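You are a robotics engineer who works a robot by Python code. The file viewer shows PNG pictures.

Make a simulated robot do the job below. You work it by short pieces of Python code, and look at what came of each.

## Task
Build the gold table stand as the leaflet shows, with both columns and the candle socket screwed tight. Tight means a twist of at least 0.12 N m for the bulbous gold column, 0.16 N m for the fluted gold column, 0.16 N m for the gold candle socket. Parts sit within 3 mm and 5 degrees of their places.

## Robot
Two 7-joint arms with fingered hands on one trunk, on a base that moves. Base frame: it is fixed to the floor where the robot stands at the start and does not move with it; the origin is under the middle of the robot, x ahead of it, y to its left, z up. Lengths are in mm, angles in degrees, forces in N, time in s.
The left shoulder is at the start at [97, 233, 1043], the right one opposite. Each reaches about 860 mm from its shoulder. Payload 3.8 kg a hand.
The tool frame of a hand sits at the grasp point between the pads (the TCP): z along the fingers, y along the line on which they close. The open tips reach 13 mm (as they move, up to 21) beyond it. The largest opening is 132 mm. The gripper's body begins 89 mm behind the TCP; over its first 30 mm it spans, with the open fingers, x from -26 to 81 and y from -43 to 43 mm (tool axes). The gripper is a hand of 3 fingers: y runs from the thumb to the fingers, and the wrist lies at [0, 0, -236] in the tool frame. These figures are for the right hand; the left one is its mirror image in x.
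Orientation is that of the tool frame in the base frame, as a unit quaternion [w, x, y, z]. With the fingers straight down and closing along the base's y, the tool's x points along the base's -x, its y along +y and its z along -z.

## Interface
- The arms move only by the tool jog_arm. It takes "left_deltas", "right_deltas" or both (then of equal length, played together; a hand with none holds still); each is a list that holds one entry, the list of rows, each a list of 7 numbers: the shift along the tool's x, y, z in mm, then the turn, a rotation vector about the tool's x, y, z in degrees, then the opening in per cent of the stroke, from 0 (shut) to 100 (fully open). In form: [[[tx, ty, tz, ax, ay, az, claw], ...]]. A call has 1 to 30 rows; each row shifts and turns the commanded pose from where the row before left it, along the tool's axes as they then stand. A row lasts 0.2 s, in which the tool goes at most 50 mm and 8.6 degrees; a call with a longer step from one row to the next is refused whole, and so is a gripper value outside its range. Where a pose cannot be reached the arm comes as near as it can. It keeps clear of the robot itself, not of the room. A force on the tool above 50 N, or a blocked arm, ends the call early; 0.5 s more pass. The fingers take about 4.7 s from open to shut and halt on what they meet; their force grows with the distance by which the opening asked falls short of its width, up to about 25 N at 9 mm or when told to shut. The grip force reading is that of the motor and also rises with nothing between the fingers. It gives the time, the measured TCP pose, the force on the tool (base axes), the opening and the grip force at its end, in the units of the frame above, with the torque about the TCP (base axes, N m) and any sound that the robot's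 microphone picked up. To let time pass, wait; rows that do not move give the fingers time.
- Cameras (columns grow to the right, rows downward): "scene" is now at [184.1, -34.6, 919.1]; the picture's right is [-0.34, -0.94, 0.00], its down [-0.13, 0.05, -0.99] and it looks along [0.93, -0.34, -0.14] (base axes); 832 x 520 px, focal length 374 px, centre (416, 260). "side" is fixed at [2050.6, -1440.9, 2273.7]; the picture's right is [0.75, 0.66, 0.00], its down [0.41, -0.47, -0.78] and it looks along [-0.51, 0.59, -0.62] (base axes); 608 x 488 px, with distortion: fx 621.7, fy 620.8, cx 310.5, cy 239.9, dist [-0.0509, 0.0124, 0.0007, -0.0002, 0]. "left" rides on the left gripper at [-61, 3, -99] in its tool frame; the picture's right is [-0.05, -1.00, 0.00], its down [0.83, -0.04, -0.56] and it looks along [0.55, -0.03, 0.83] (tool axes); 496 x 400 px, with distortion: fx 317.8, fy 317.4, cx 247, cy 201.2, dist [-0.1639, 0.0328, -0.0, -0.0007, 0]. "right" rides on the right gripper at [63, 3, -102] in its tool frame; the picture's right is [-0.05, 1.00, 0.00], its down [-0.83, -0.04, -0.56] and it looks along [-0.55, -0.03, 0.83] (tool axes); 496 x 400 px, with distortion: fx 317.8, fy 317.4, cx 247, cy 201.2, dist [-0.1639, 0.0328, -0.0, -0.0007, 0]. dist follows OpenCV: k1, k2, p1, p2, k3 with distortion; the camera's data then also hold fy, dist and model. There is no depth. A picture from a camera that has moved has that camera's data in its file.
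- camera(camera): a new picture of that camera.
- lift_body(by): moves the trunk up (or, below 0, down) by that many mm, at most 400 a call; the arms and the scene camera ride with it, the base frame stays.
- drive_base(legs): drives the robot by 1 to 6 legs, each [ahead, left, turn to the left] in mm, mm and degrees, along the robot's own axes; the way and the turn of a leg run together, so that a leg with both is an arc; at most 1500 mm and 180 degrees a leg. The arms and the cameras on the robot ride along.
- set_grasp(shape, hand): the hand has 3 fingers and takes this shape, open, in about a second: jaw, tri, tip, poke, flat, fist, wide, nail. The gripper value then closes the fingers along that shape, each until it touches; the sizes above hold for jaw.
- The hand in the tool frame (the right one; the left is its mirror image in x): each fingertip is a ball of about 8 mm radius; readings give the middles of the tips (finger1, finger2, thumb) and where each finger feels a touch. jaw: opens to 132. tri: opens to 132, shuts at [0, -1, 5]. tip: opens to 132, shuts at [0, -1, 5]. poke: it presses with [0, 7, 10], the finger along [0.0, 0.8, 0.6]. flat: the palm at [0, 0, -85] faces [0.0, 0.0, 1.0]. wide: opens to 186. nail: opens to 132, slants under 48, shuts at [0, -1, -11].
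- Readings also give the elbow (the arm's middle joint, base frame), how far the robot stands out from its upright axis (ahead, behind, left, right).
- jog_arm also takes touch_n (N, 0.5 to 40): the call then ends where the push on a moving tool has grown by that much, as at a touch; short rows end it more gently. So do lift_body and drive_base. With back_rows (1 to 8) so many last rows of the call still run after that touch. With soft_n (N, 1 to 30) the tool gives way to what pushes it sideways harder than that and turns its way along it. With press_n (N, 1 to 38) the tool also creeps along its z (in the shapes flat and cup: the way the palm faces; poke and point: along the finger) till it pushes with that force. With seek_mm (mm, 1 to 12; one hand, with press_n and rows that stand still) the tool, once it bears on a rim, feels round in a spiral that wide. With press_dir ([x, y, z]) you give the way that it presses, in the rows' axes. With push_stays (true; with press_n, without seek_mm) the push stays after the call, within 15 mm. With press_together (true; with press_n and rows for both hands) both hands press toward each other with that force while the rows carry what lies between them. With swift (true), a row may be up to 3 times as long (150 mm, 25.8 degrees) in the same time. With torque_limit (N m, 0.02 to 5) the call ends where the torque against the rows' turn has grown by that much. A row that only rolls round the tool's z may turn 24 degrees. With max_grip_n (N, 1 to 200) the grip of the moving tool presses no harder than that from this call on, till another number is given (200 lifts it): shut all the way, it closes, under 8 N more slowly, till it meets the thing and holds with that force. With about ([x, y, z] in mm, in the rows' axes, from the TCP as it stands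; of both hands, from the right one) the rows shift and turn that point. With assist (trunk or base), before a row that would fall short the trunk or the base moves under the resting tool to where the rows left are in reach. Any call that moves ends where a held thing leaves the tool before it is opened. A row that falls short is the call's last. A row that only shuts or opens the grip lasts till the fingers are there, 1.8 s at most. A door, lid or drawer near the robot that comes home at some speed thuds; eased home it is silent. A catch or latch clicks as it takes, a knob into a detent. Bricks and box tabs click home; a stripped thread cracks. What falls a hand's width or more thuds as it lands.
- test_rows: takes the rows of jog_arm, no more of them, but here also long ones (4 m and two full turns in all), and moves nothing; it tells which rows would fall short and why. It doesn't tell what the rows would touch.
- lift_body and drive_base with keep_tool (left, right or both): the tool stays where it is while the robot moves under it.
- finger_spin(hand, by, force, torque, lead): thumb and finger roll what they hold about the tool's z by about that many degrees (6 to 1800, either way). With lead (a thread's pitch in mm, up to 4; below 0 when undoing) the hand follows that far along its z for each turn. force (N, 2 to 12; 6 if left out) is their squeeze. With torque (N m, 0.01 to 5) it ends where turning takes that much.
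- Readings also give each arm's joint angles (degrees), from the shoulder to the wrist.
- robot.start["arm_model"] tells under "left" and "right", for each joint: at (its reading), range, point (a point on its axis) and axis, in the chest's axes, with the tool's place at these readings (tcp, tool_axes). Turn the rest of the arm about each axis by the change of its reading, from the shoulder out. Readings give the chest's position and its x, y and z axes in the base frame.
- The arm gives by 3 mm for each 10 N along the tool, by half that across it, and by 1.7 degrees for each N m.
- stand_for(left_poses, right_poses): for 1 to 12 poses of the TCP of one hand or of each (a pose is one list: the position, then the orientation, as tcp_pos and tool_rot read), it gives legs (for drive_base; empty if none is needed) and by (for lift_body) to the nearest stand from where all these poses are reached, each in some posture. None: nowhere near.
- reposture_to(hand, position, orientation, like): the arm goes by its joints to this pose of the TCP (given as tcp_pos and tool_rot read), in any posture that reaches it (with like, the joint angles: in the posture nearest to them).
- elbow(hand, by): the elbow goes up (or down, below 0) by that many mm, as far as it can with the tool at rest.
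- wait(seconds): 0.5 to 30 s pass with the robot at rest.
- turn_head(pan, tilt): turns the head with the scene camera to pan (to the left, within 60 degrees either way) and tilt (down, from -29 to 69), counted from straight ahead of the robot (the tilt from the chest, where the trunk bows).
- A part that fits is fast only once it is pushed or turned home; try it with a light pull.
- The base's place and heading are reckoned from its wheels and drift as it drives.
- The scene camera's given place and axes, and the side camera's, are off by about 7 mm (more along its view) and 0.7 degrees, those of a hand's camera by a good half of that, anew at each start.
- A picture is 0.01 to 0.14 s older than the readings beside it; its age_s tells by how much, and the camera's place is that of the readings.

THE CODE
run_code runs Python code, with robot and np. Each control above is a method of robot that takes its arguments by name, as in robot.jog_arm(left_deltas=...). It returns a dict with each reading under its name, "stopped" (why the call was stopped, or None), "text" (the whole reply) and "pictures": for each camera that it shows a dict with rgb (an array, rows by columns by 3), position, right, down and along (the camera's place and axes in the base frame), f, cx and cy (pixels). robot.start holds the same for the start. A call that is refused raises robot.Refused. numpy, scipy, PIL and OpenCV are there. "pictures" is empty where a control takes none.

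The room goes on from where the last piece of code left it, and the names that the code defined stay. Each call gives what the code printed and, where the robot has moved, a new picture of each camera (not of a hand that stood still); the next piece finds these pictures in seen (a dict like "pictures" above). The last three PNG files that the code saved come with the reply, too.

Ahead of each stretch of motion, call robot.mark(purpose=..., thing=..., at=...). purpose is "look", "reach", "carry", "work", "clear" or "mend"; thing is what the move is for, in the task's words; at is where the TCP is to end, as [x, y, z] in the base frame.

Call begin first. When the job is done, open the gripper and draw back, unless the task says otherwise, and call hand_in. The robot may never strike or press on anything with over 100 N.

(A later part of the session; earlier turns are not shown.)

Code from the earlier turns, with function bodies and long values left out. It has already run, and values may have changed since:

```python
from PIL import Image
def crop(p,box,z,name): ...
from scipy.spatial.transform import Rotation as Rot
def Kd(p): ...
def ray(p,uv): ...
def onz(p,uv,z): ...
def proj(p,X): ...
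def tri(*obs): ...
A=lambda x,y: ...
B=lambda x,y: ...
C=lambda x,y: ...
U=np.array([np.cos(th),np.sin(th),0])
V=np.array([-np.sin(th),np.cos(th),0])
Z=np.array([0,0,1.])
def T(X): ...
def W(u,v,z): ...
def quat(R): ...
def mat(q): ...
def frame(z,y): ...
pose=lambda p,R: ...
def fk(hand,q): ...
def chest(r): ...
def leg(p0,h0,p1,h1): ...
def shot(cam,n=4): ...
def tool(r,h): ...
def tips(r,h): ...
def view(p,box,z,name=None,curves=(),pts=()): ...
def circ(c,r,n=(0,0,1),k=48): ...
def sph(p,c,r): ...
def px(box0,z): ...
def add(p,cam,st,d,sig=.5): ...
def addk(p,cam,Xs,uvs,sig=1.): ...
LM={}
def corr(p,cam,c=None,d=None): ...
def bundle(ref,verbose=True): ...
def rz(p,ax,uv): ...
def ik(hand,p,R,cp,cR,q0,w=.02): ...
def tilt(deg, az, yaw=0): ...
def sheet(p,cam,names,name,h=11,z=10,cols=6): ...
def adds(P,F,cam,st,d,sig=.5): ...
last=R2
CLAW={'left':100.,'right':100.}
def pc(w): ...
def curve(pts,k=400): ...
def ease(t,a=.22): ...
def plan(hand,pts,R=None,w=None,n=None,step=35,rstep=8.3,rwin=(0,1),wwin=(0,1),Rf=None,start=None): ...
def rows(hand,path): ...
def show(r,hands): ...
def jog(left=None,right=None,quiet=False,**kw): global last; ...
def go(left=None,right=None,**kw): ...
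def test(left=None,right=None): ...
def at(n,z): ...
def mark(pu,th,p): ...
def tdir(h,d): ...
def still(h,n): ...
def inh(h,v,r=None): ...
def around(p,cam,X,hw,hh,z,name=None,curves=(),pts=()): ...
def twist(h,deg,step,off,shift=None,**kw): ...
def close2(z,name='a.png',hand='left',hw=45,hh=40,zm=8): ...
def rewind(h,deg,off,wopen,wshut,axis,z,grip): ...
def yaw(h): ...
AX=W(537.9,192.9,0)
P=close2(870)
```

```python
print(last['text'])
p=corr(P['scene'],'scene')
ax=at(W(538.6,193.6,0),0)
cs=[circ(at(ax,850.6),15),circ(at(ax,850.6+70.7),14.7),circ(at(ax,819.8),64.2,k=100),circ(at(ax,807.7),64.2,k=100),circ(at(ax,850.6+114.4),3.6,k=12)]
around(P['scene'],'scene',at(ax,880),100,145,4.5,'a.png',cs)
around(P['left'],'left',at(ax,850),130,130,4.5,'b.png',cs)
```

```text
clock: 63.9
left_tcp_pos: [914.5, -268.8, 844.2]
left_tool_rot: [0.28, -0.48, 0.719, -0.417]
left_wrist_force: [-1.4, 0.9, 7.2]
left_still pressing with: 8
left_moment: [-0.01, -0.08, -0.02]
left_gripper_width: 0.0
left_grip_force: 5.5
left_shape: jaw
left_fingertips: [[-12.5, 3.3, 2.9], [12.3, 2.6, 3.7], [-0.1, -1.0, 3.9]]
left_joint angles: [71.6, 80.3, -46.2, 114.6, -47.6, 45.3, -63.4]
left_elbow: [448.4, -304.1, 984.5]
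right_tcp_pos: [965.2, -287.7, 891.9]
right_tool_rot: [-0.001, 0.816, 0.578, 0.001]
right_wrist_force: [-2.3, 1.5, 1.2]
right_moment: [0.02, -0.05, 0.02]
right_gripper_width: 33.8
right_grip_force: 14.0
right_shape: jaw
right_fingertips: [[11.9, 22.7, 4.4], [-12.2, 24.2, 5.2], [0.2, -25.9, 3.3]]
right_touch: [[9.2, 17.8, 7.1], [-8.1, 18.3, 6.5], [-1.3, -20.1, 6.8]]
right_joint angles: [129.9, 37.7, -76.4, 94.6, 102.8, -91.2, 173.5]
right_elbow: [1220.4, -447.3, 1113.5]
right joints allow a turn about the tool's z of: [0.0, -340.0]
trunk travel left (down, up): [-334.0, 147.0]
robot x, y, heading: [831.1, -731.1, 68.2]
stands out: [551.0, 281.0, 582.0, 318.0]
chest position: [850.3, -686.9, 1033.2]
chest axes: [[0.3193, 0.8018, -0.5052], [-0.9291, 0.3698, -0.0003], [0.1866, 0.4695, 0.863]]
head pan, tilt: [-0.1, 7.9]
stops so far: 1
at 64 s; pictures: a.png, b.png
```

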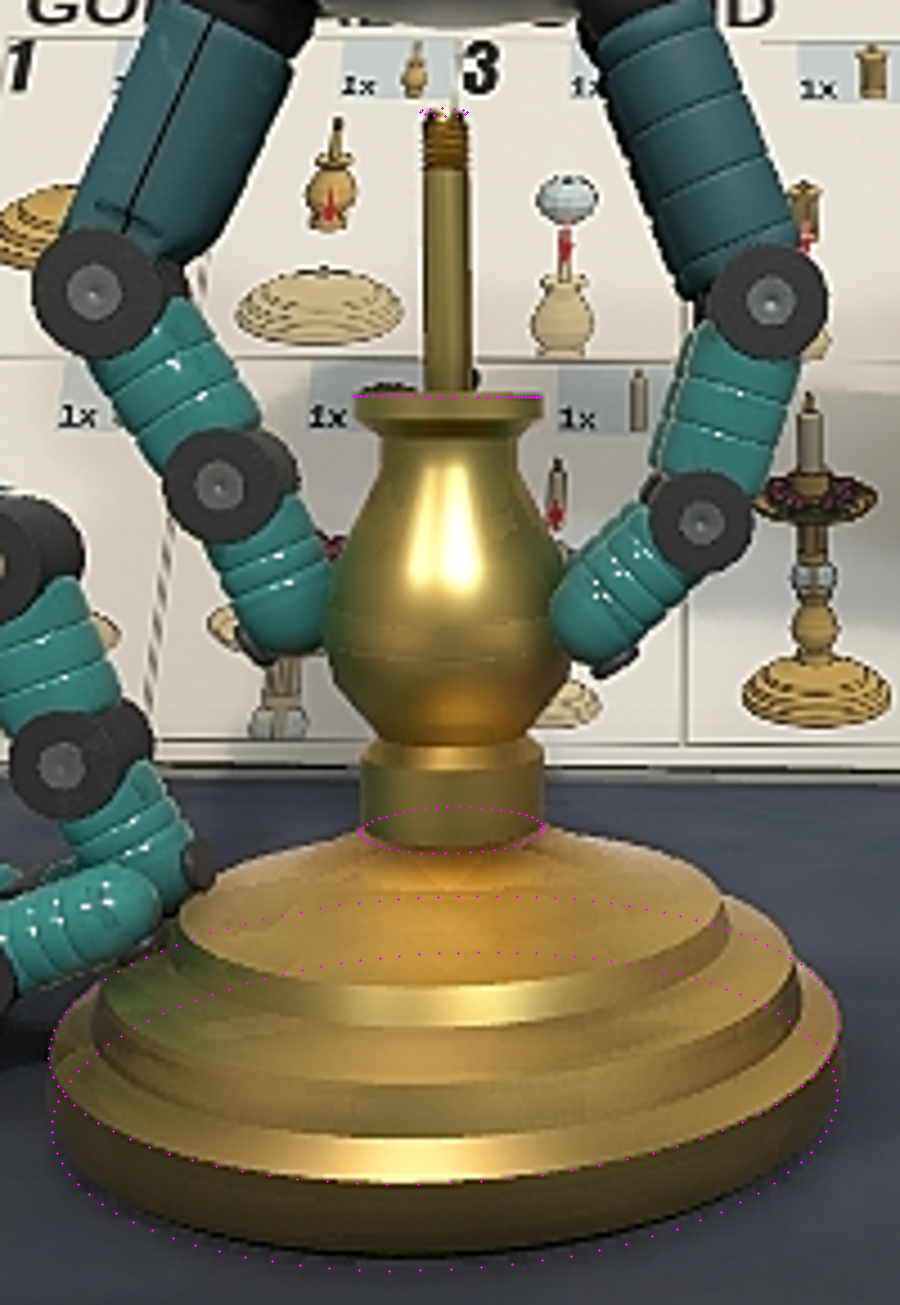

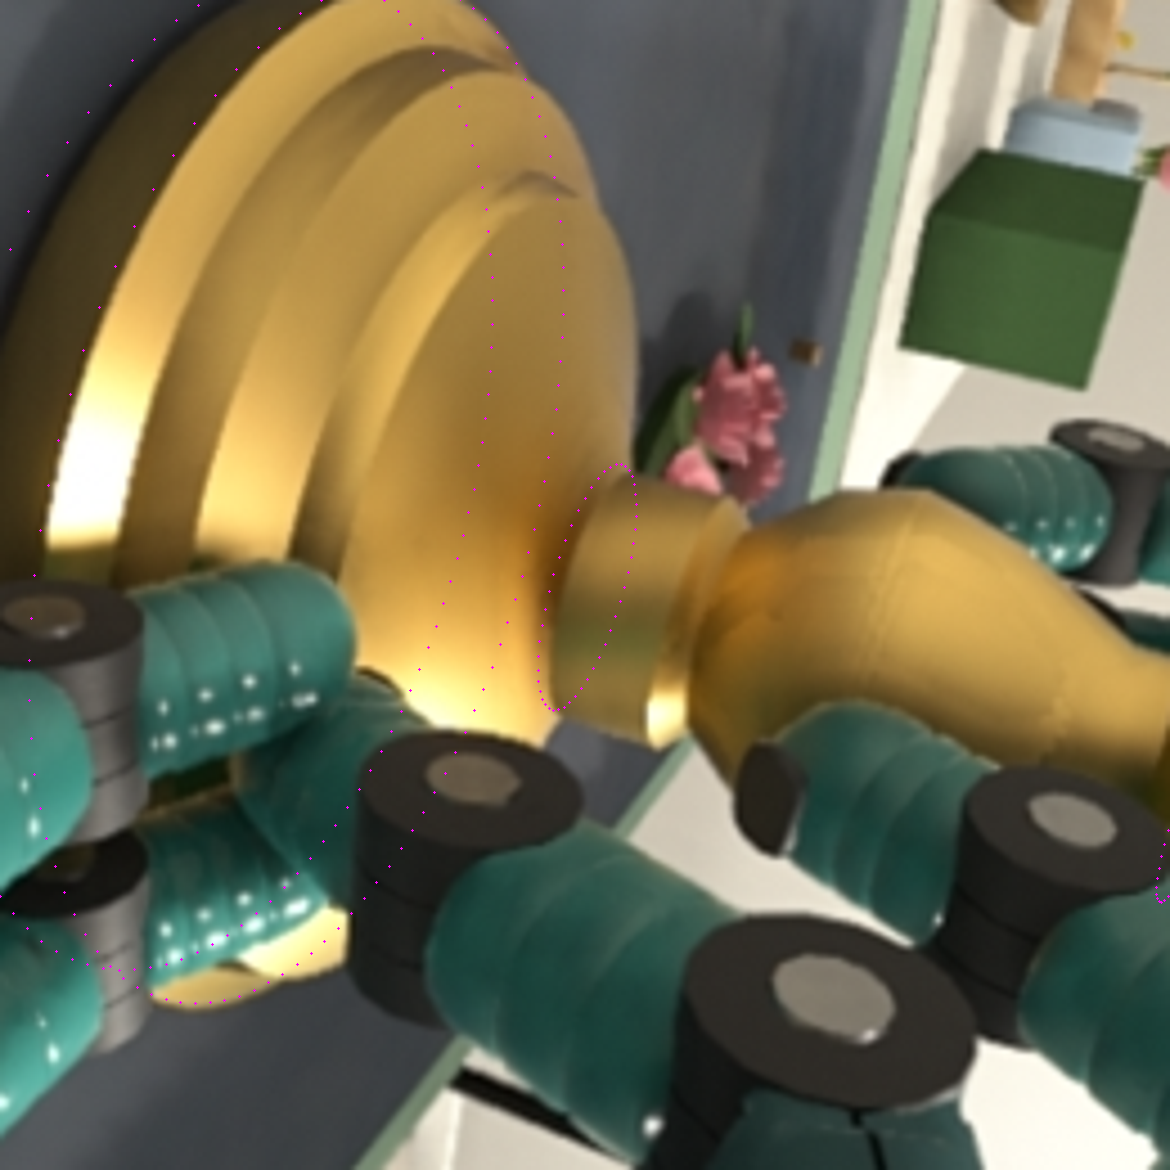

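```python
AX=W(538.0,193.6,0)
r=rewind('right',336,[0,0.6,0],44,28,AX,891.7,14);print(yaw('right'))
r=twist('right',210,7,[0,0.6,0],press_n=2,torque_limit=0.11);print(yaw('right'),r['left_wrist_force'],r['left_moment'])
P=close2(870)
```

```text
right T [537.7 194.  889.9] z [ 0.001 -0.004 -1.   ] F [-0.9, 0.2, 0.3] M [0.01, 0.01, -0.02] w 35.0 g 10.7 
   tips [[11.1, 25.5, 5.5], [-12.0, 24.5, 5.2], [0.2, -25.9, 3.3]] q [120.5, 34.3, -64.0, 94.1, 94.6, -101.3, -161.3]
  > left_still pressing with: 8
  > right_touch: [[7.8, 20.1, 6.2], [-9.0, 19.5, 6.0], [-0.7, -20.0, 6.4]]
  > right joints allow a turn about the tool's z of: [360.0, -10.0]
159.3
right T [538.3 191.4 890.9] z [-0.    -0.007 -1.   ] F [-2.4, -3.0, 0.9] M [-0.01, 0.0, 0.06] w 34.4 g 14.1 
   tips [[12.1, 24.1, 5.3], [-12.0, 24.5, 5.2], [0.2, -25.9, 3.3]] q [120.6, 34.7, -64.4, 94.6, 95.0, -100.7, 49.2]
  > left_still pressing with: 8
  > right_touch: [[8.7, 20.2, 6.4], [-10.3, 19.9, 6.5], [0.4, -19.9, 6.3]]
  > right joints allow a turn about the tool's z of: [120.0, -220.0]
-51.2 [-2.3, 0.1, 8.2] [-0.03, -0.04, 0.03]
at 76 s; pictures: scene, right, side, a.png
```

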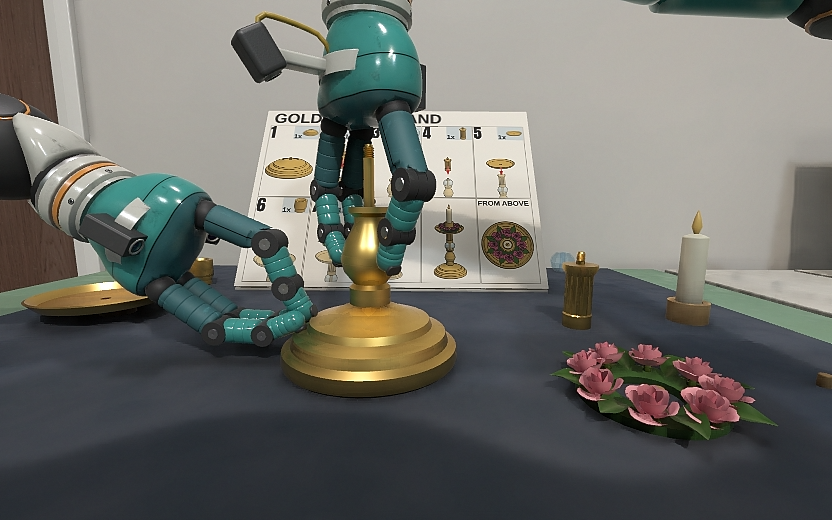

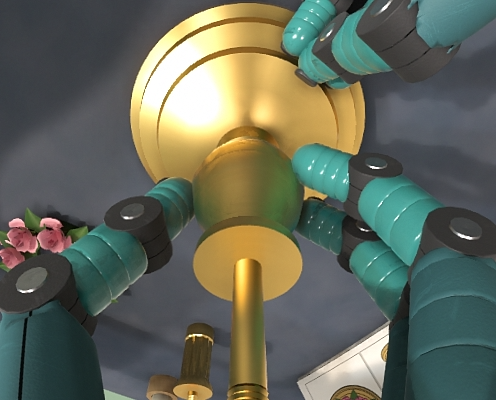

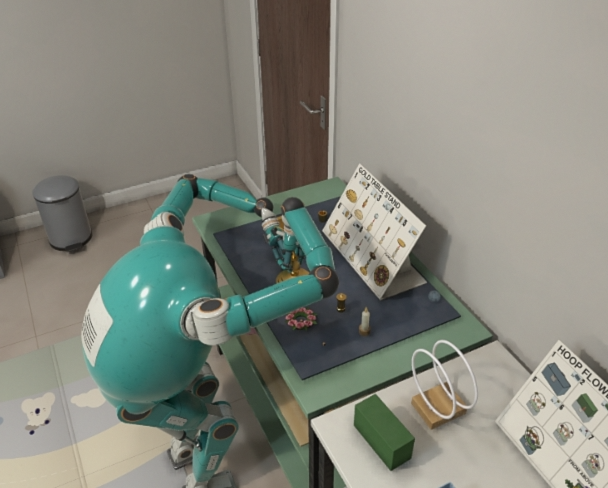

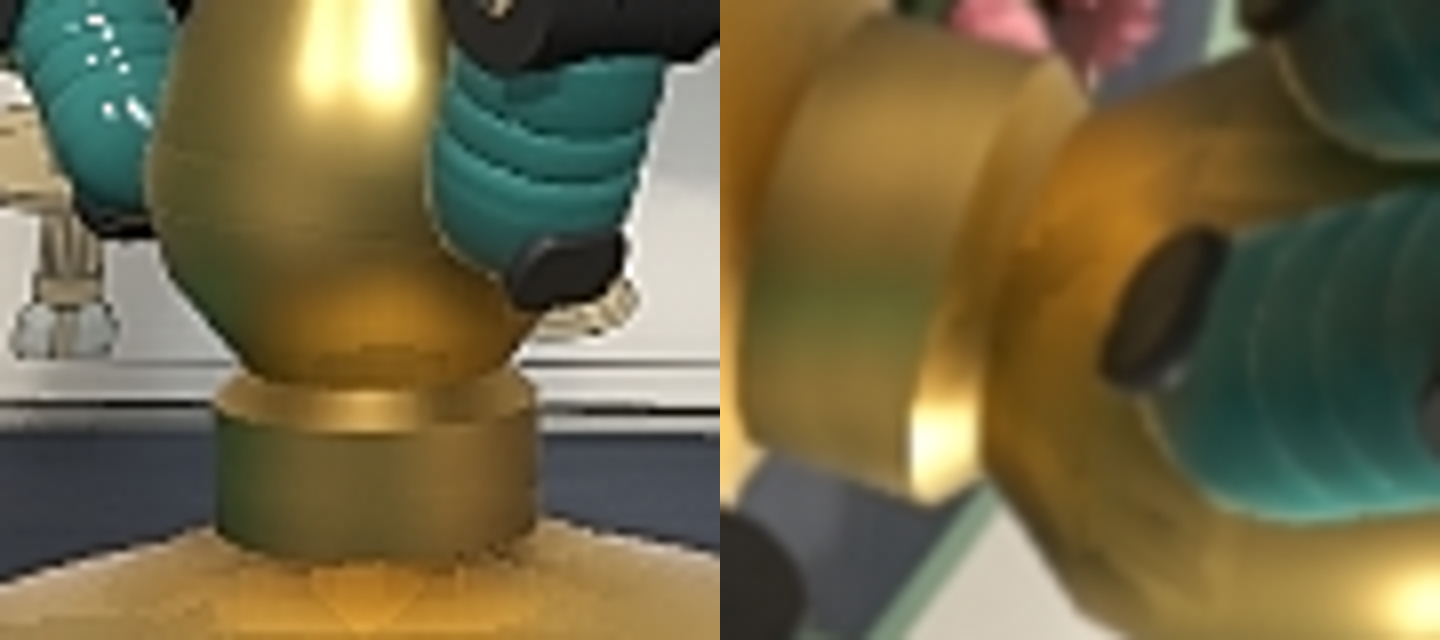

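```python
r=twist('right',116,4,[0,1.0,0],shift=-0.4*V,torque_limit=0.12);print(yaw('right'),r['left_wrist_force'],r['left_moment'])
def mom(h,n=6):
    rs=[robot.camera(camera='side') for _ in range(n)]
    if h+'_moment' not in rs[0]: print(rs[0]['text']);return
    print(h,'M',np.mean([x[h+'_moment'] for x in rs],0).round(3),np.std([x[h+'_moment'] for x in rs],0).round(3),'F',np.mean([x[h+'_wrist_force'] for x in rs],0).round(2))
mom('right')
P=close2(870)
```

```text
right T [537.2 192.7 889.1] z [-0.    -0.004 -1.   ] F [-0.1, 0.5, 3.0] M [0.03, -0.01, 0.03] w 34.7 g 14.4 
   tips [[12.1, 24.1, 5.3], [-12.8, 25.0, 3.9], [0.2, -25.9, 3.3]] q [122.9, 35.3, -67.8, 94.2, 97.0, -98.1, 164.5]
  > left_still pressing with: 8
  > right_touch: [[8.8, 19.6, 6.7], [-10.2, 20.7, 6.0], [0.6, -20.7, 6.4]]
  > right joints allow a turn about the tool's z of: [10.0, -330.0]
-166.9 [-2.0, 1.0, 7.2] [-0.02, -0.07, 0.01]
taken
at 82 s; pictures: scene, right, side, a.png
```

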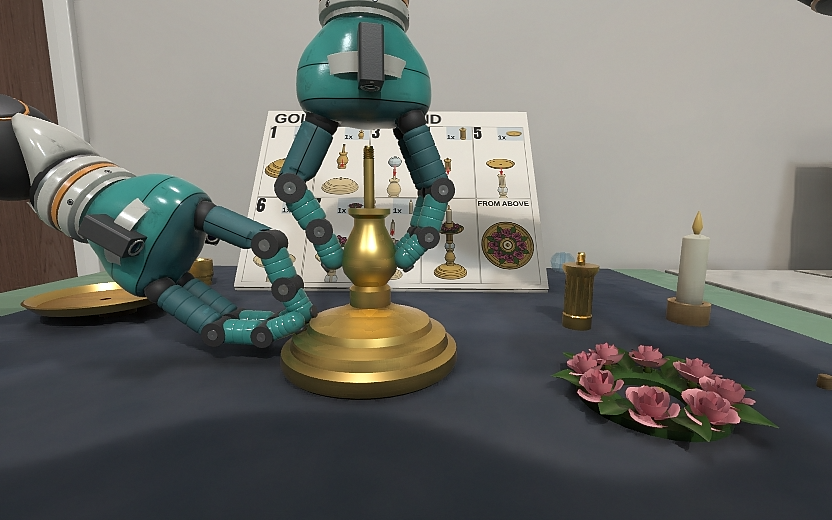

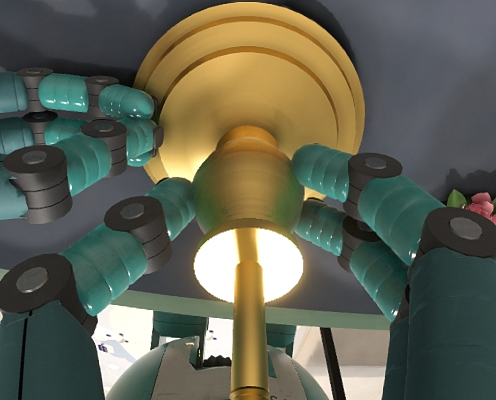

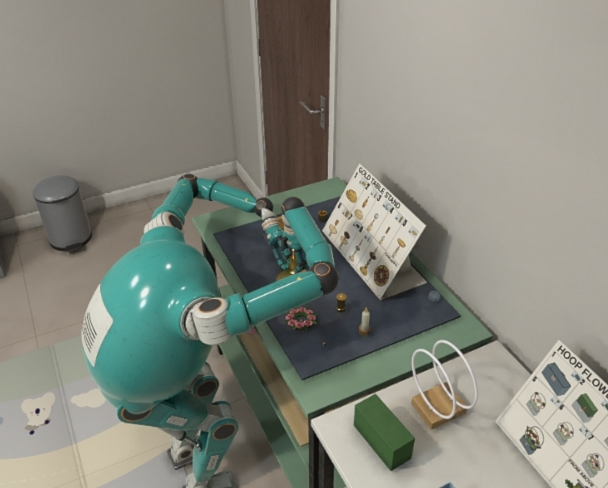

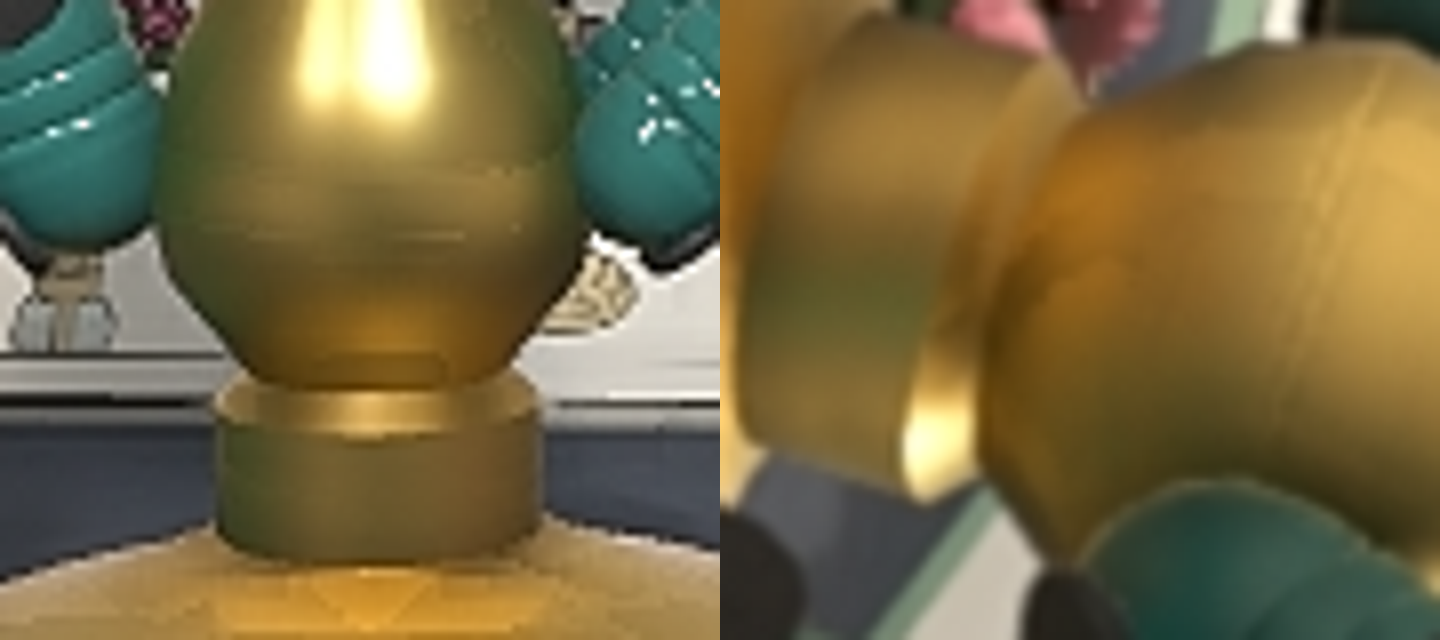

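```python
AX=W(538.4,193.2,0)
r=rewind('right',290,[0,0.9,0],44,28,AX,891,14);print(yaw('right'))
r=twist('right',180,6,[0,0.9,0],torque_limit=0.12);print(yaw('right'),r['left_wrist_force'],r['left_moment'])
P=close2(870)
```

```text
right T [538.4 194.8 890.3] z [ 0.001 -0.002 -1.   ] F [0.2, 0.0, 0.4] M [-0.03, -0.03, 0.0] w 33.8 g 14.4 
   tips [[12.1, 24.1, 5.3], [-12.6, 25.3, 4.9], [0.3, -24.4, 3.9]] q [122.3, 35.1, -66.3, 94.2, 96.2, -99.5, -125.4]
  > left_still pressing with: 8
  > right_touch: [[10.5, 20.4, 7.5], [-8.7, 19.7, 6.5], [0.2, -19.4, 6.1]]
  > right joints allow a turn about the tool's z of: [300.0, -40.0]
123.0
right T [540.3 192.1 891.6] z [ 0.003 -0.003 -1.   ] F [-0.3, -2.0, 1.6] M [-0.05, 0.04, -0.06] w 33.2 g 14.6 
   tips [[12.1, 24.1, 5.3], [-12.6, 25.3, 4.9], [0.1, -24.3, 4.4]] q [124.4, 36.3, -69.8, 94.5, 98.5, -96.6, -36.1]
  > left_still pressing with: 8
  > right_touch: [[8.8, 20.0, 6.5], [-9.8, 20.0, 6.6], [0.0, -17.9, 6.1]]
  > right joints allow a turn about the tool's z of: [210.0, -130.0]
  > stopped in row 16 (right hand): the torque grew by the amount asked; the commanded pose is now the measured one
33.5 [-2.4, -0.2, 7.0] [0.0, -0.04, 0.01]
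at 91 s; pictures: scene, right, side, a.png
```

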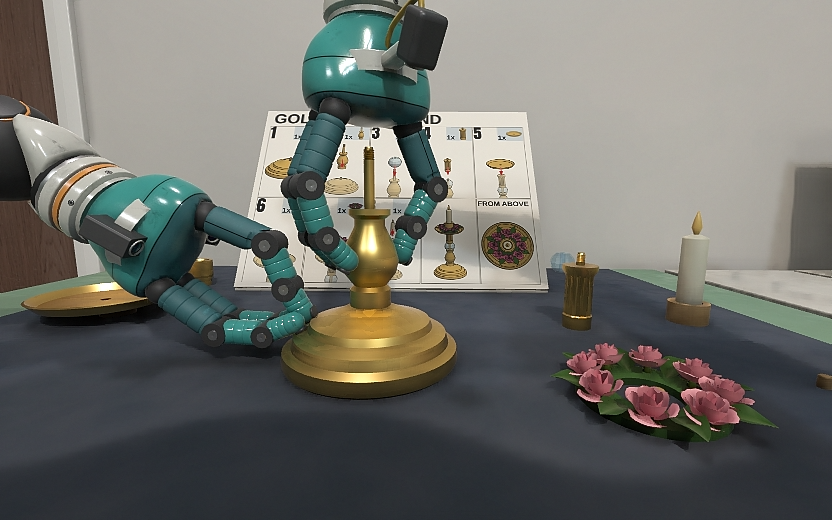

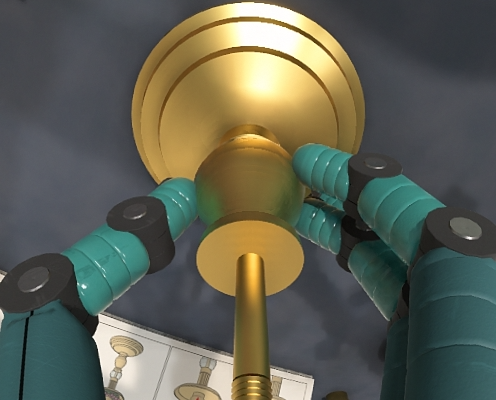

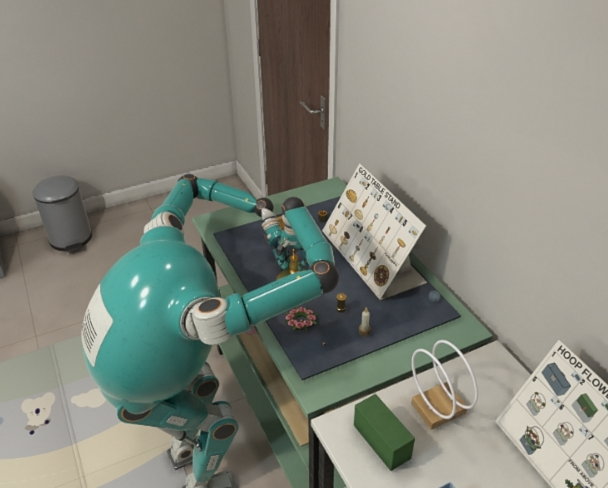

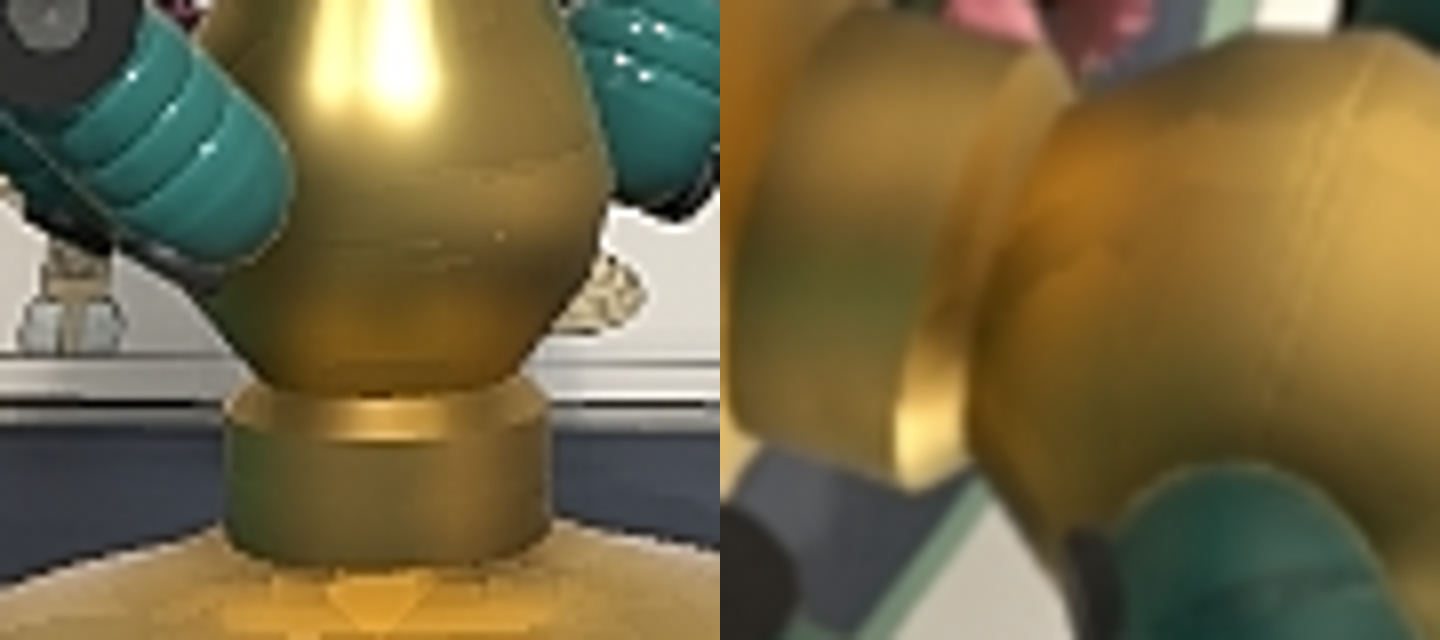

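```python
def snug(h,off,goal,step=3,maxn=8):
    for i in range(maxn):
        r=twist(h,step,step/2,off,quiet=True);m=r[h+'_moment'][2];o='left' if h=='right' else 'right'
        print(yaw(h),'M',r[h+'_moment'],'F',r[h+'_wrist_force'],'other',r[o+'_wrist_force'],r[o+'_moment'],[l for l in r['text'].split('\n') if 'sound' in l or 'crack' in l or 'heard' in l])
        if m>=goal or r['stopped']: break
    return r
r=snug('right',[0,0.9,0],0.18,3,5)
```

```text
30.9 M [0.01, 0.0, 0.19] F [0.2, -1.1, -0.4] other [-2.5, 0.3, 8.1] [-0.02, -0.04, 0.05] []
at 91 s; pictures: scene, side
```

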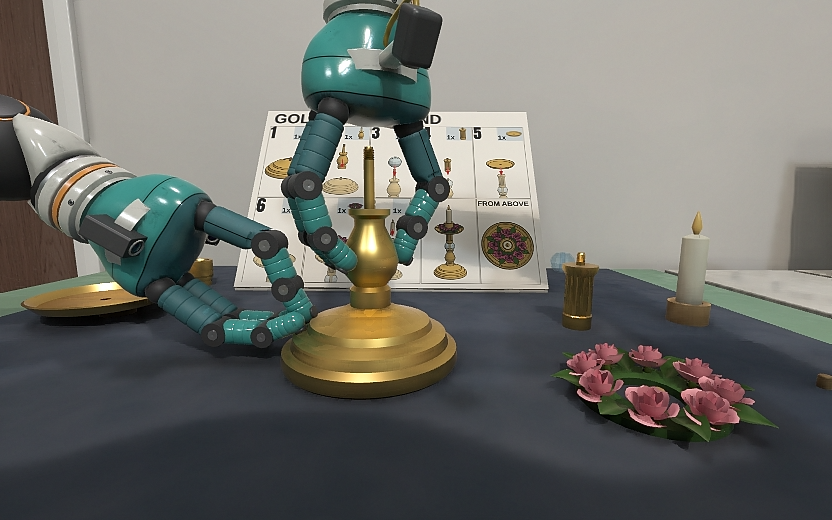

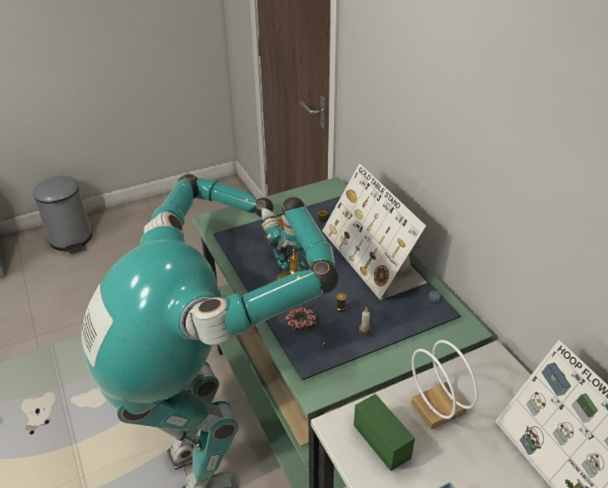

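```python
p0,R0=tool(last,'right');Rball=tilt(38,98,8)
pg=LM['ball']-Rball@np.array([0,1,5.]);pre=pg-55*Rball[:,2]+8*Z
path=plan('right',[p0+100*Z,p0+150*Z,W(850,260,1050),W(845,470,960),pre],Rball,w=62,n=26,rwin=(.28,.85),wwin=(0,.05))
for q,S,c in path[::2]:print(T(q),end=' ')
test(right=path)
```

```text
[540.3 191.9 894.8] [540.3 191.9 920.5] [540.3 191.9 971.8] [ 560.1  196.2 1031.8] [ 630.8  211.8 1042.7] [ 702.4  227.6 1046. ] [ 771.5  251.6 1044.1] [ 827.3  296.3 1031.8] [ 847.5  361.  1006.7] [844.5 426.6 974. ] [838.1 485.6 933.8] [831.5 523.8 900.3] [827.6 541.6 882.2] every row is in reach
right fingertips at the last pose, as now bent (base frame): [[1345.0, -78.0, 867.0], [1349.0, -59.0, 882.0], [1394.0, -82.0, 875.0]]
at 91 s; pictures: scene, side
```

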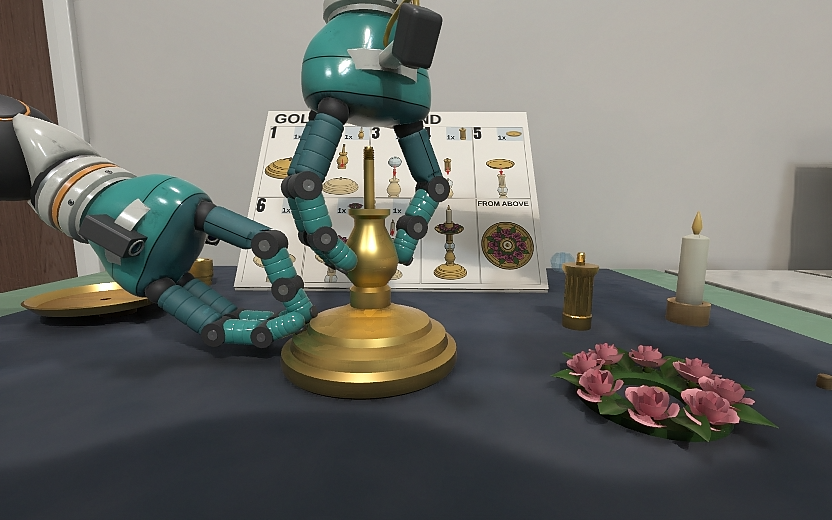

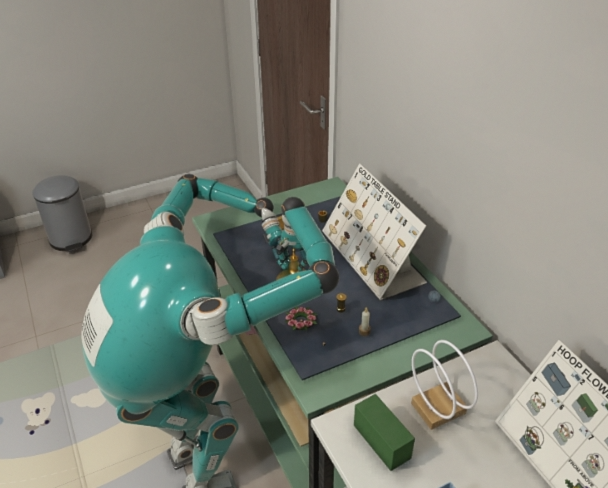

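```python
mark('clear','bulbous gold column',p0)
jog(right=[[0,0,0,0,0,0,pc(52)]],quiet=True)
p0,R0=tool(last,'right')
mark('reach','glass ball',pg)
r=go(right=plan('right',[p0+100*Z,p0+140*Z,W(850,260,1040),W(845,470,960),pre],Rball,w=62,n=25,rwin=(.28,.85),wwin=(0,.1)))
R5=r;P5={c:shot(c,4) for c in('scene','left','right')}
q=corr(P5['right'],'right');_,fr=around(P5['right'],'right',LM['ball'],60,60,8,'a.png',[circ(LM['ball'],20.5)],[at('ball',807.7),LM['ball'],at('ball',842)])
_,fs=around(P5['scene'],'scene',at('stud',915),45,90,7,'b.png',[],[at(AX,965),at(AX,921)])
```

```text
right T [826.8 545.  877.9] z [-0.089  0.604 -0.792] F [0.8, -1.1, 0.0] M [-0.03, 0.01, -0.03] w 61.6 g 0.1 
   tips [[11.7, 38.7, 5.2], [-11.8, 39.3, 4.9], [0.0, -40.0, 4.0]] q [113.3, 57.0, -74.4, 57.4, 79.8, -55.7, -67.2]
  > left_still pressing with: 8
  > right joints allow a turn about the tool's z of: [240.0, -100.0]
at 98 s; pictures: scene, right, side, a.png, b.png
```

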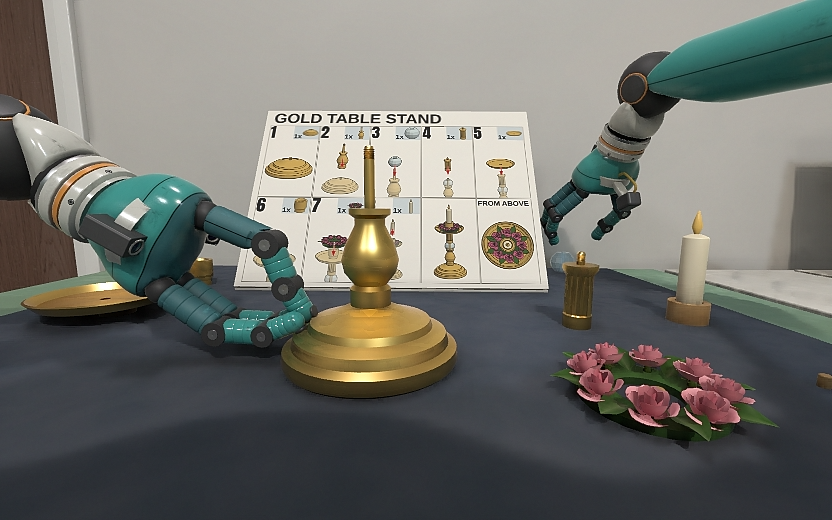

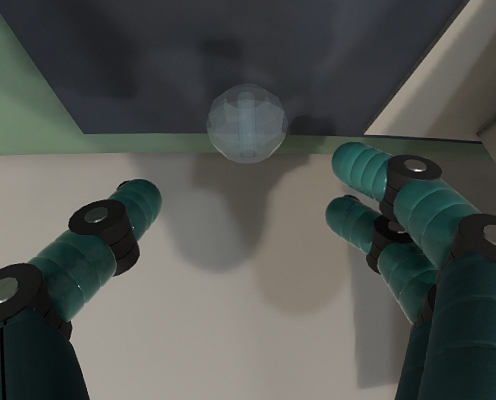

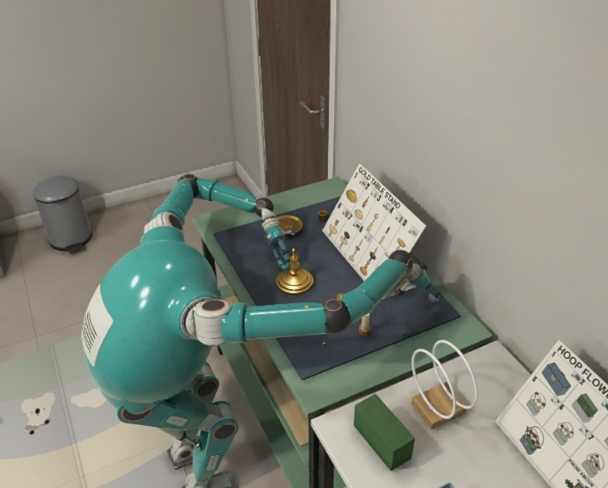

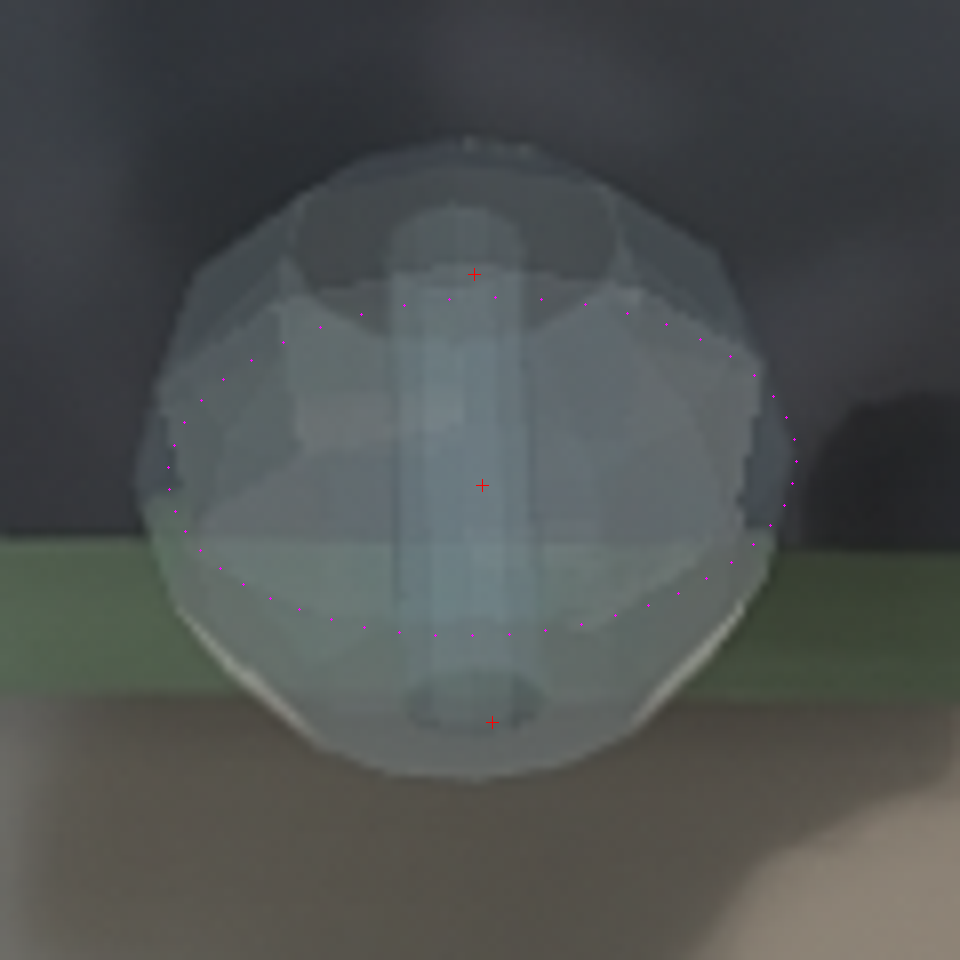

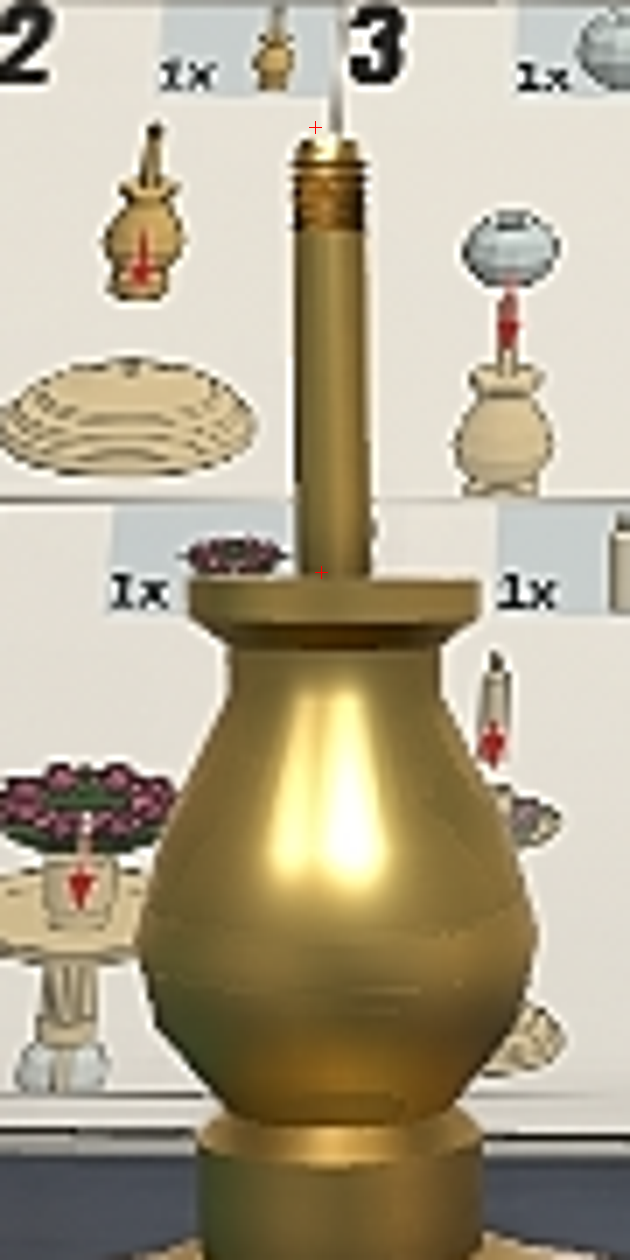

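```python
q=corr(P5['right'],'right');b0=onz(q,fr(457,240),807.7);print(T(b0),rz(q,b0,fr(475,702)),rz(q,b0,fr(135,480)),rz(q,b0,fr(797,450)),rz(q,b0,fr(405,702)),rz(q,b0,fr(545,702)))
print(T(onz(q,(84,133),807.7)),T(LM['m3']))
add(P5['right'],'right',2,dict(m3=(84,133),ball=fr(466,458)),1.2)
bundle(2,False);print({n:T(LM[n]) for n in('ball','m3','stud','flut','flutc')})
```

```text
[822.5 576.5 807.7] (-0.0, 842.5) (21.0, 827.5) (-21.1, 827.2) (4.3, 842.4) (-4.3, 842.8)
[922.9 616.8 807.7] [921.3 618.4 807.8]
rms 0.72 [('right', 1, 'flut', [0.2, 1.5]), ('left', 2, 'stud', [-0.0, -1.4]), ('left', 2, 'stud', [3.0, 1.6]), ('scene', None, 'tip', [-1.0, 2.8])]
{'ball': array([821.8, 578.9, 824. ]), 'm3': array([922.1, 616.7, 807.7]), 'stud': array([537.8, 192.6, 859.3]), 'flut': array([726.4, 275.2, 880.6]), 'flutc': array([726.4, 275.2, 868.3])}
at 98 s; pictures: none, as the robot has not moved
```

```python
BALL=W(822.3,577.0,825);pg=BALL-Rball@np.array([0,1,5.]);p0=tool(last,'right')[0]
mark('reach','glass ball',pg)
go(right=plan('right',[pg-25*Rball[:,2],pg],Rball,w=50,n=7,wwin=(.4,1)))
p,R=tool(last,'right');print(R.T@(BALL-p))
```

```text
right T [825.1 574.5 830.3] z [-0.084  0.61  -0.788] F [0.7, 0.8, 0.1] M [0.02, -0.02, 0.02] w 48.6 g 0.0 
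   tips [[12.0, 32.9, 5.0], [-12.5, 32.5, 5.7], [0.5, -33.3, 5.1]] q [110.2, 47.9, -73.1, 42.2, 80.5, -50.7, -75.1]
  > left_still pressing with: 8
  > right joints allow a turn about the tool's z of: [250.0, -90.0]
[0.9915846  2.4238598  5.93945081]
at 100 s; pictures: scene, right, side
```

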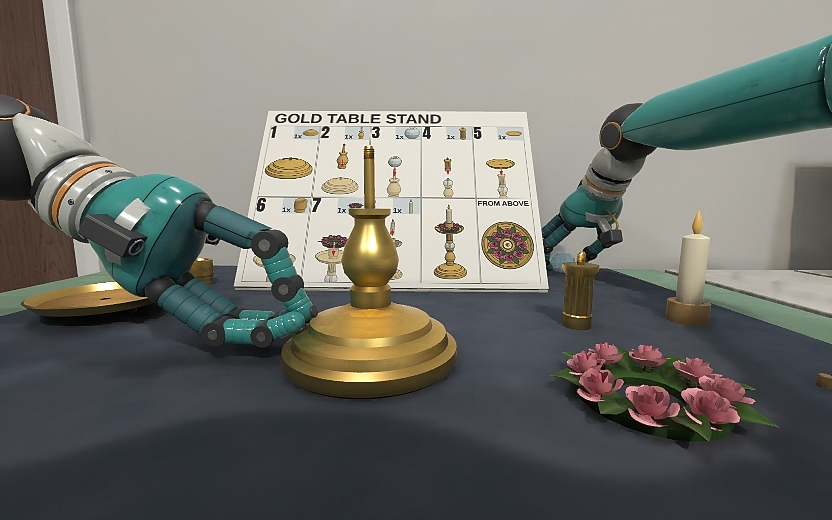

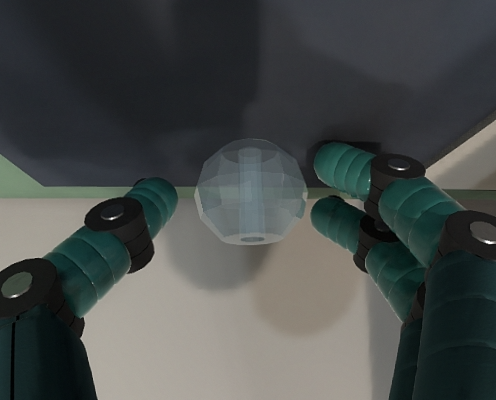

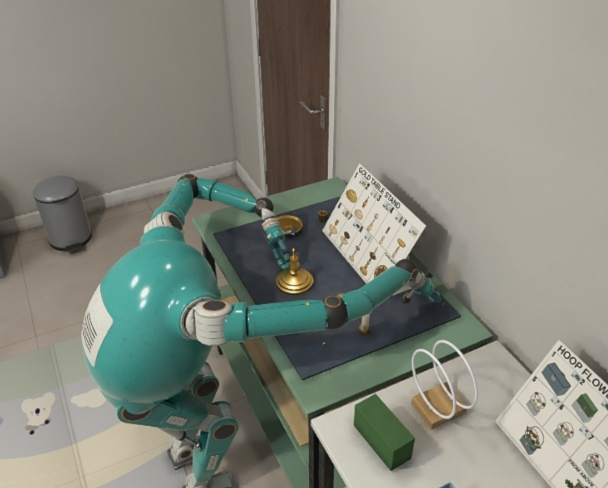

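```python
P6=shot('right',4);q=corr(P6,'right')
_,fr=around(P6,'right',BALL,100,70,7,'a.png',[circ(BALL,21),circ(at(BALL,807.7),4.3,k=16),circ(at(BALL,842.5),4.3,k=16)]+[sph(q,t,7) for t in tips(last,'right')])
```

```text
at 100 s; pictures: a.png
```

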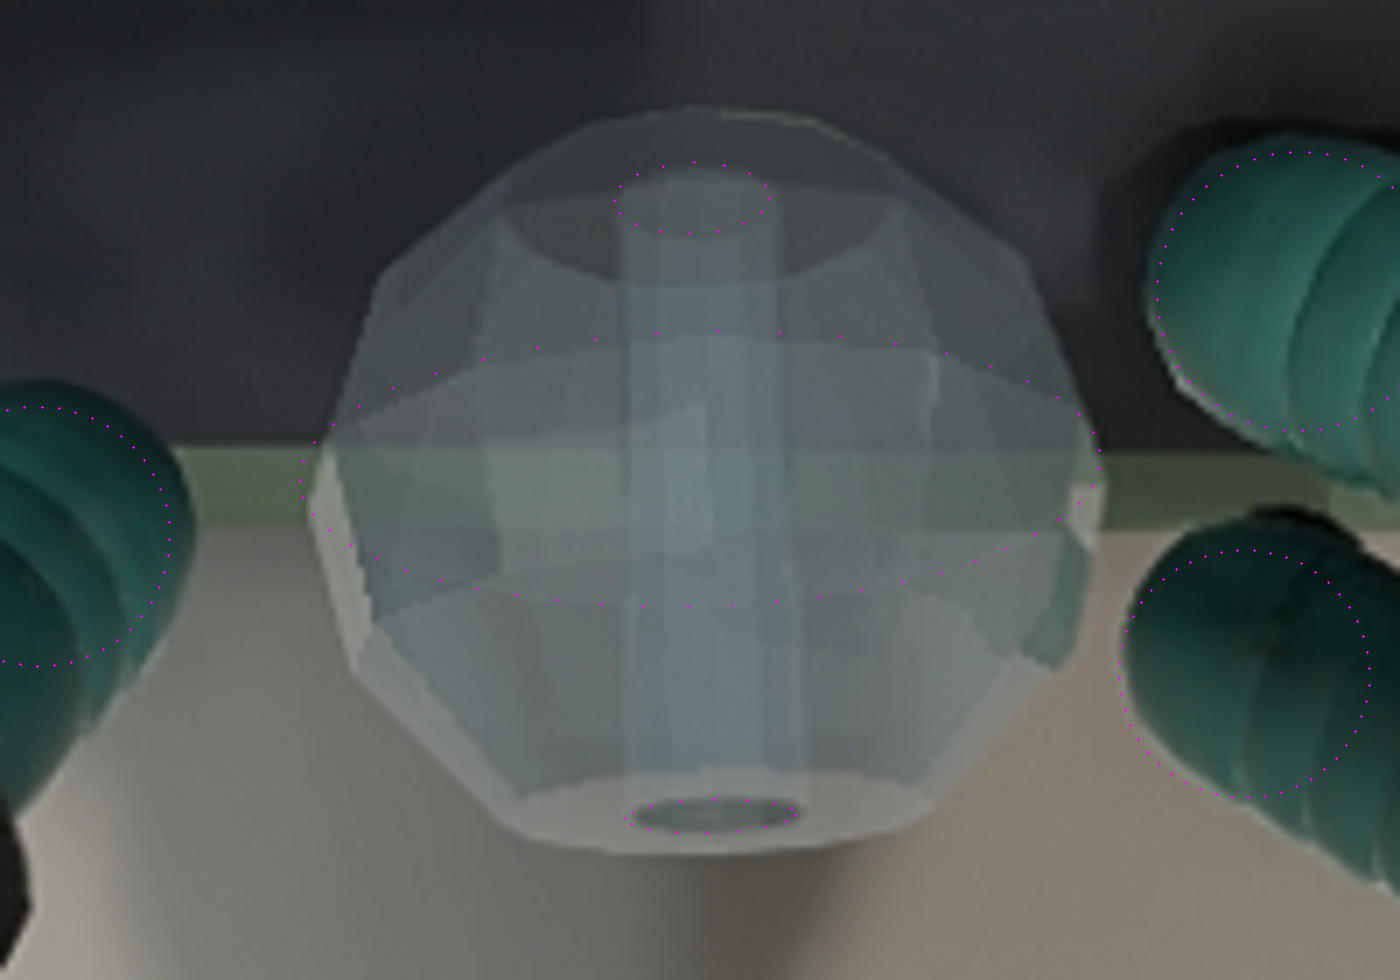

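```python
r=jog(right=[[0.9,1.4,1.2,0,0,0,pc(45)],[0,0,0,0,0,0,pc(30)]],max_grip_n=10)
Rg=r;P6=shot('right',4);q=corr(P6,'right')
_,fr=around(P6,'right',BALL,100,70,7,'a.png',[circ(BALL,21),circ(at(BALL,807.7),4.3,k=16),circ(at(BALL,842.5),4.3,k=16)])
p,R=tool(last,'right');print(R.T@(BALL-p))
```

```text
right T [822.7 573.9 828.9] z [-0.083  0.611 -0.787] F [-1.0, -0.1, 2.1] M [-0.03, 0.06, 0.03] w 35.0 g 10.1 
   tips [[11.3, 26.1, 4.4], [-12.0, 25.0, 5.2], [0.9, -22.4, 2.6]] q [110.2, 47.9, -73.2, 42.7, 80.3, -50.6, -74.6]
  > left_still pressing with: 8
  > right_touch: [[11.7, 22.1, 10.5], [-11.7, 18.6, 4.3], [-1.5, -17.9, 4.1]]
  > right joints allow a turn about the tool's z of: [250.0, -90.0]
[-2.83946214e-02 -3.90771553e-03  4.97569800e+00]
at 101 s; pictures: scene, right, side, a.png
```

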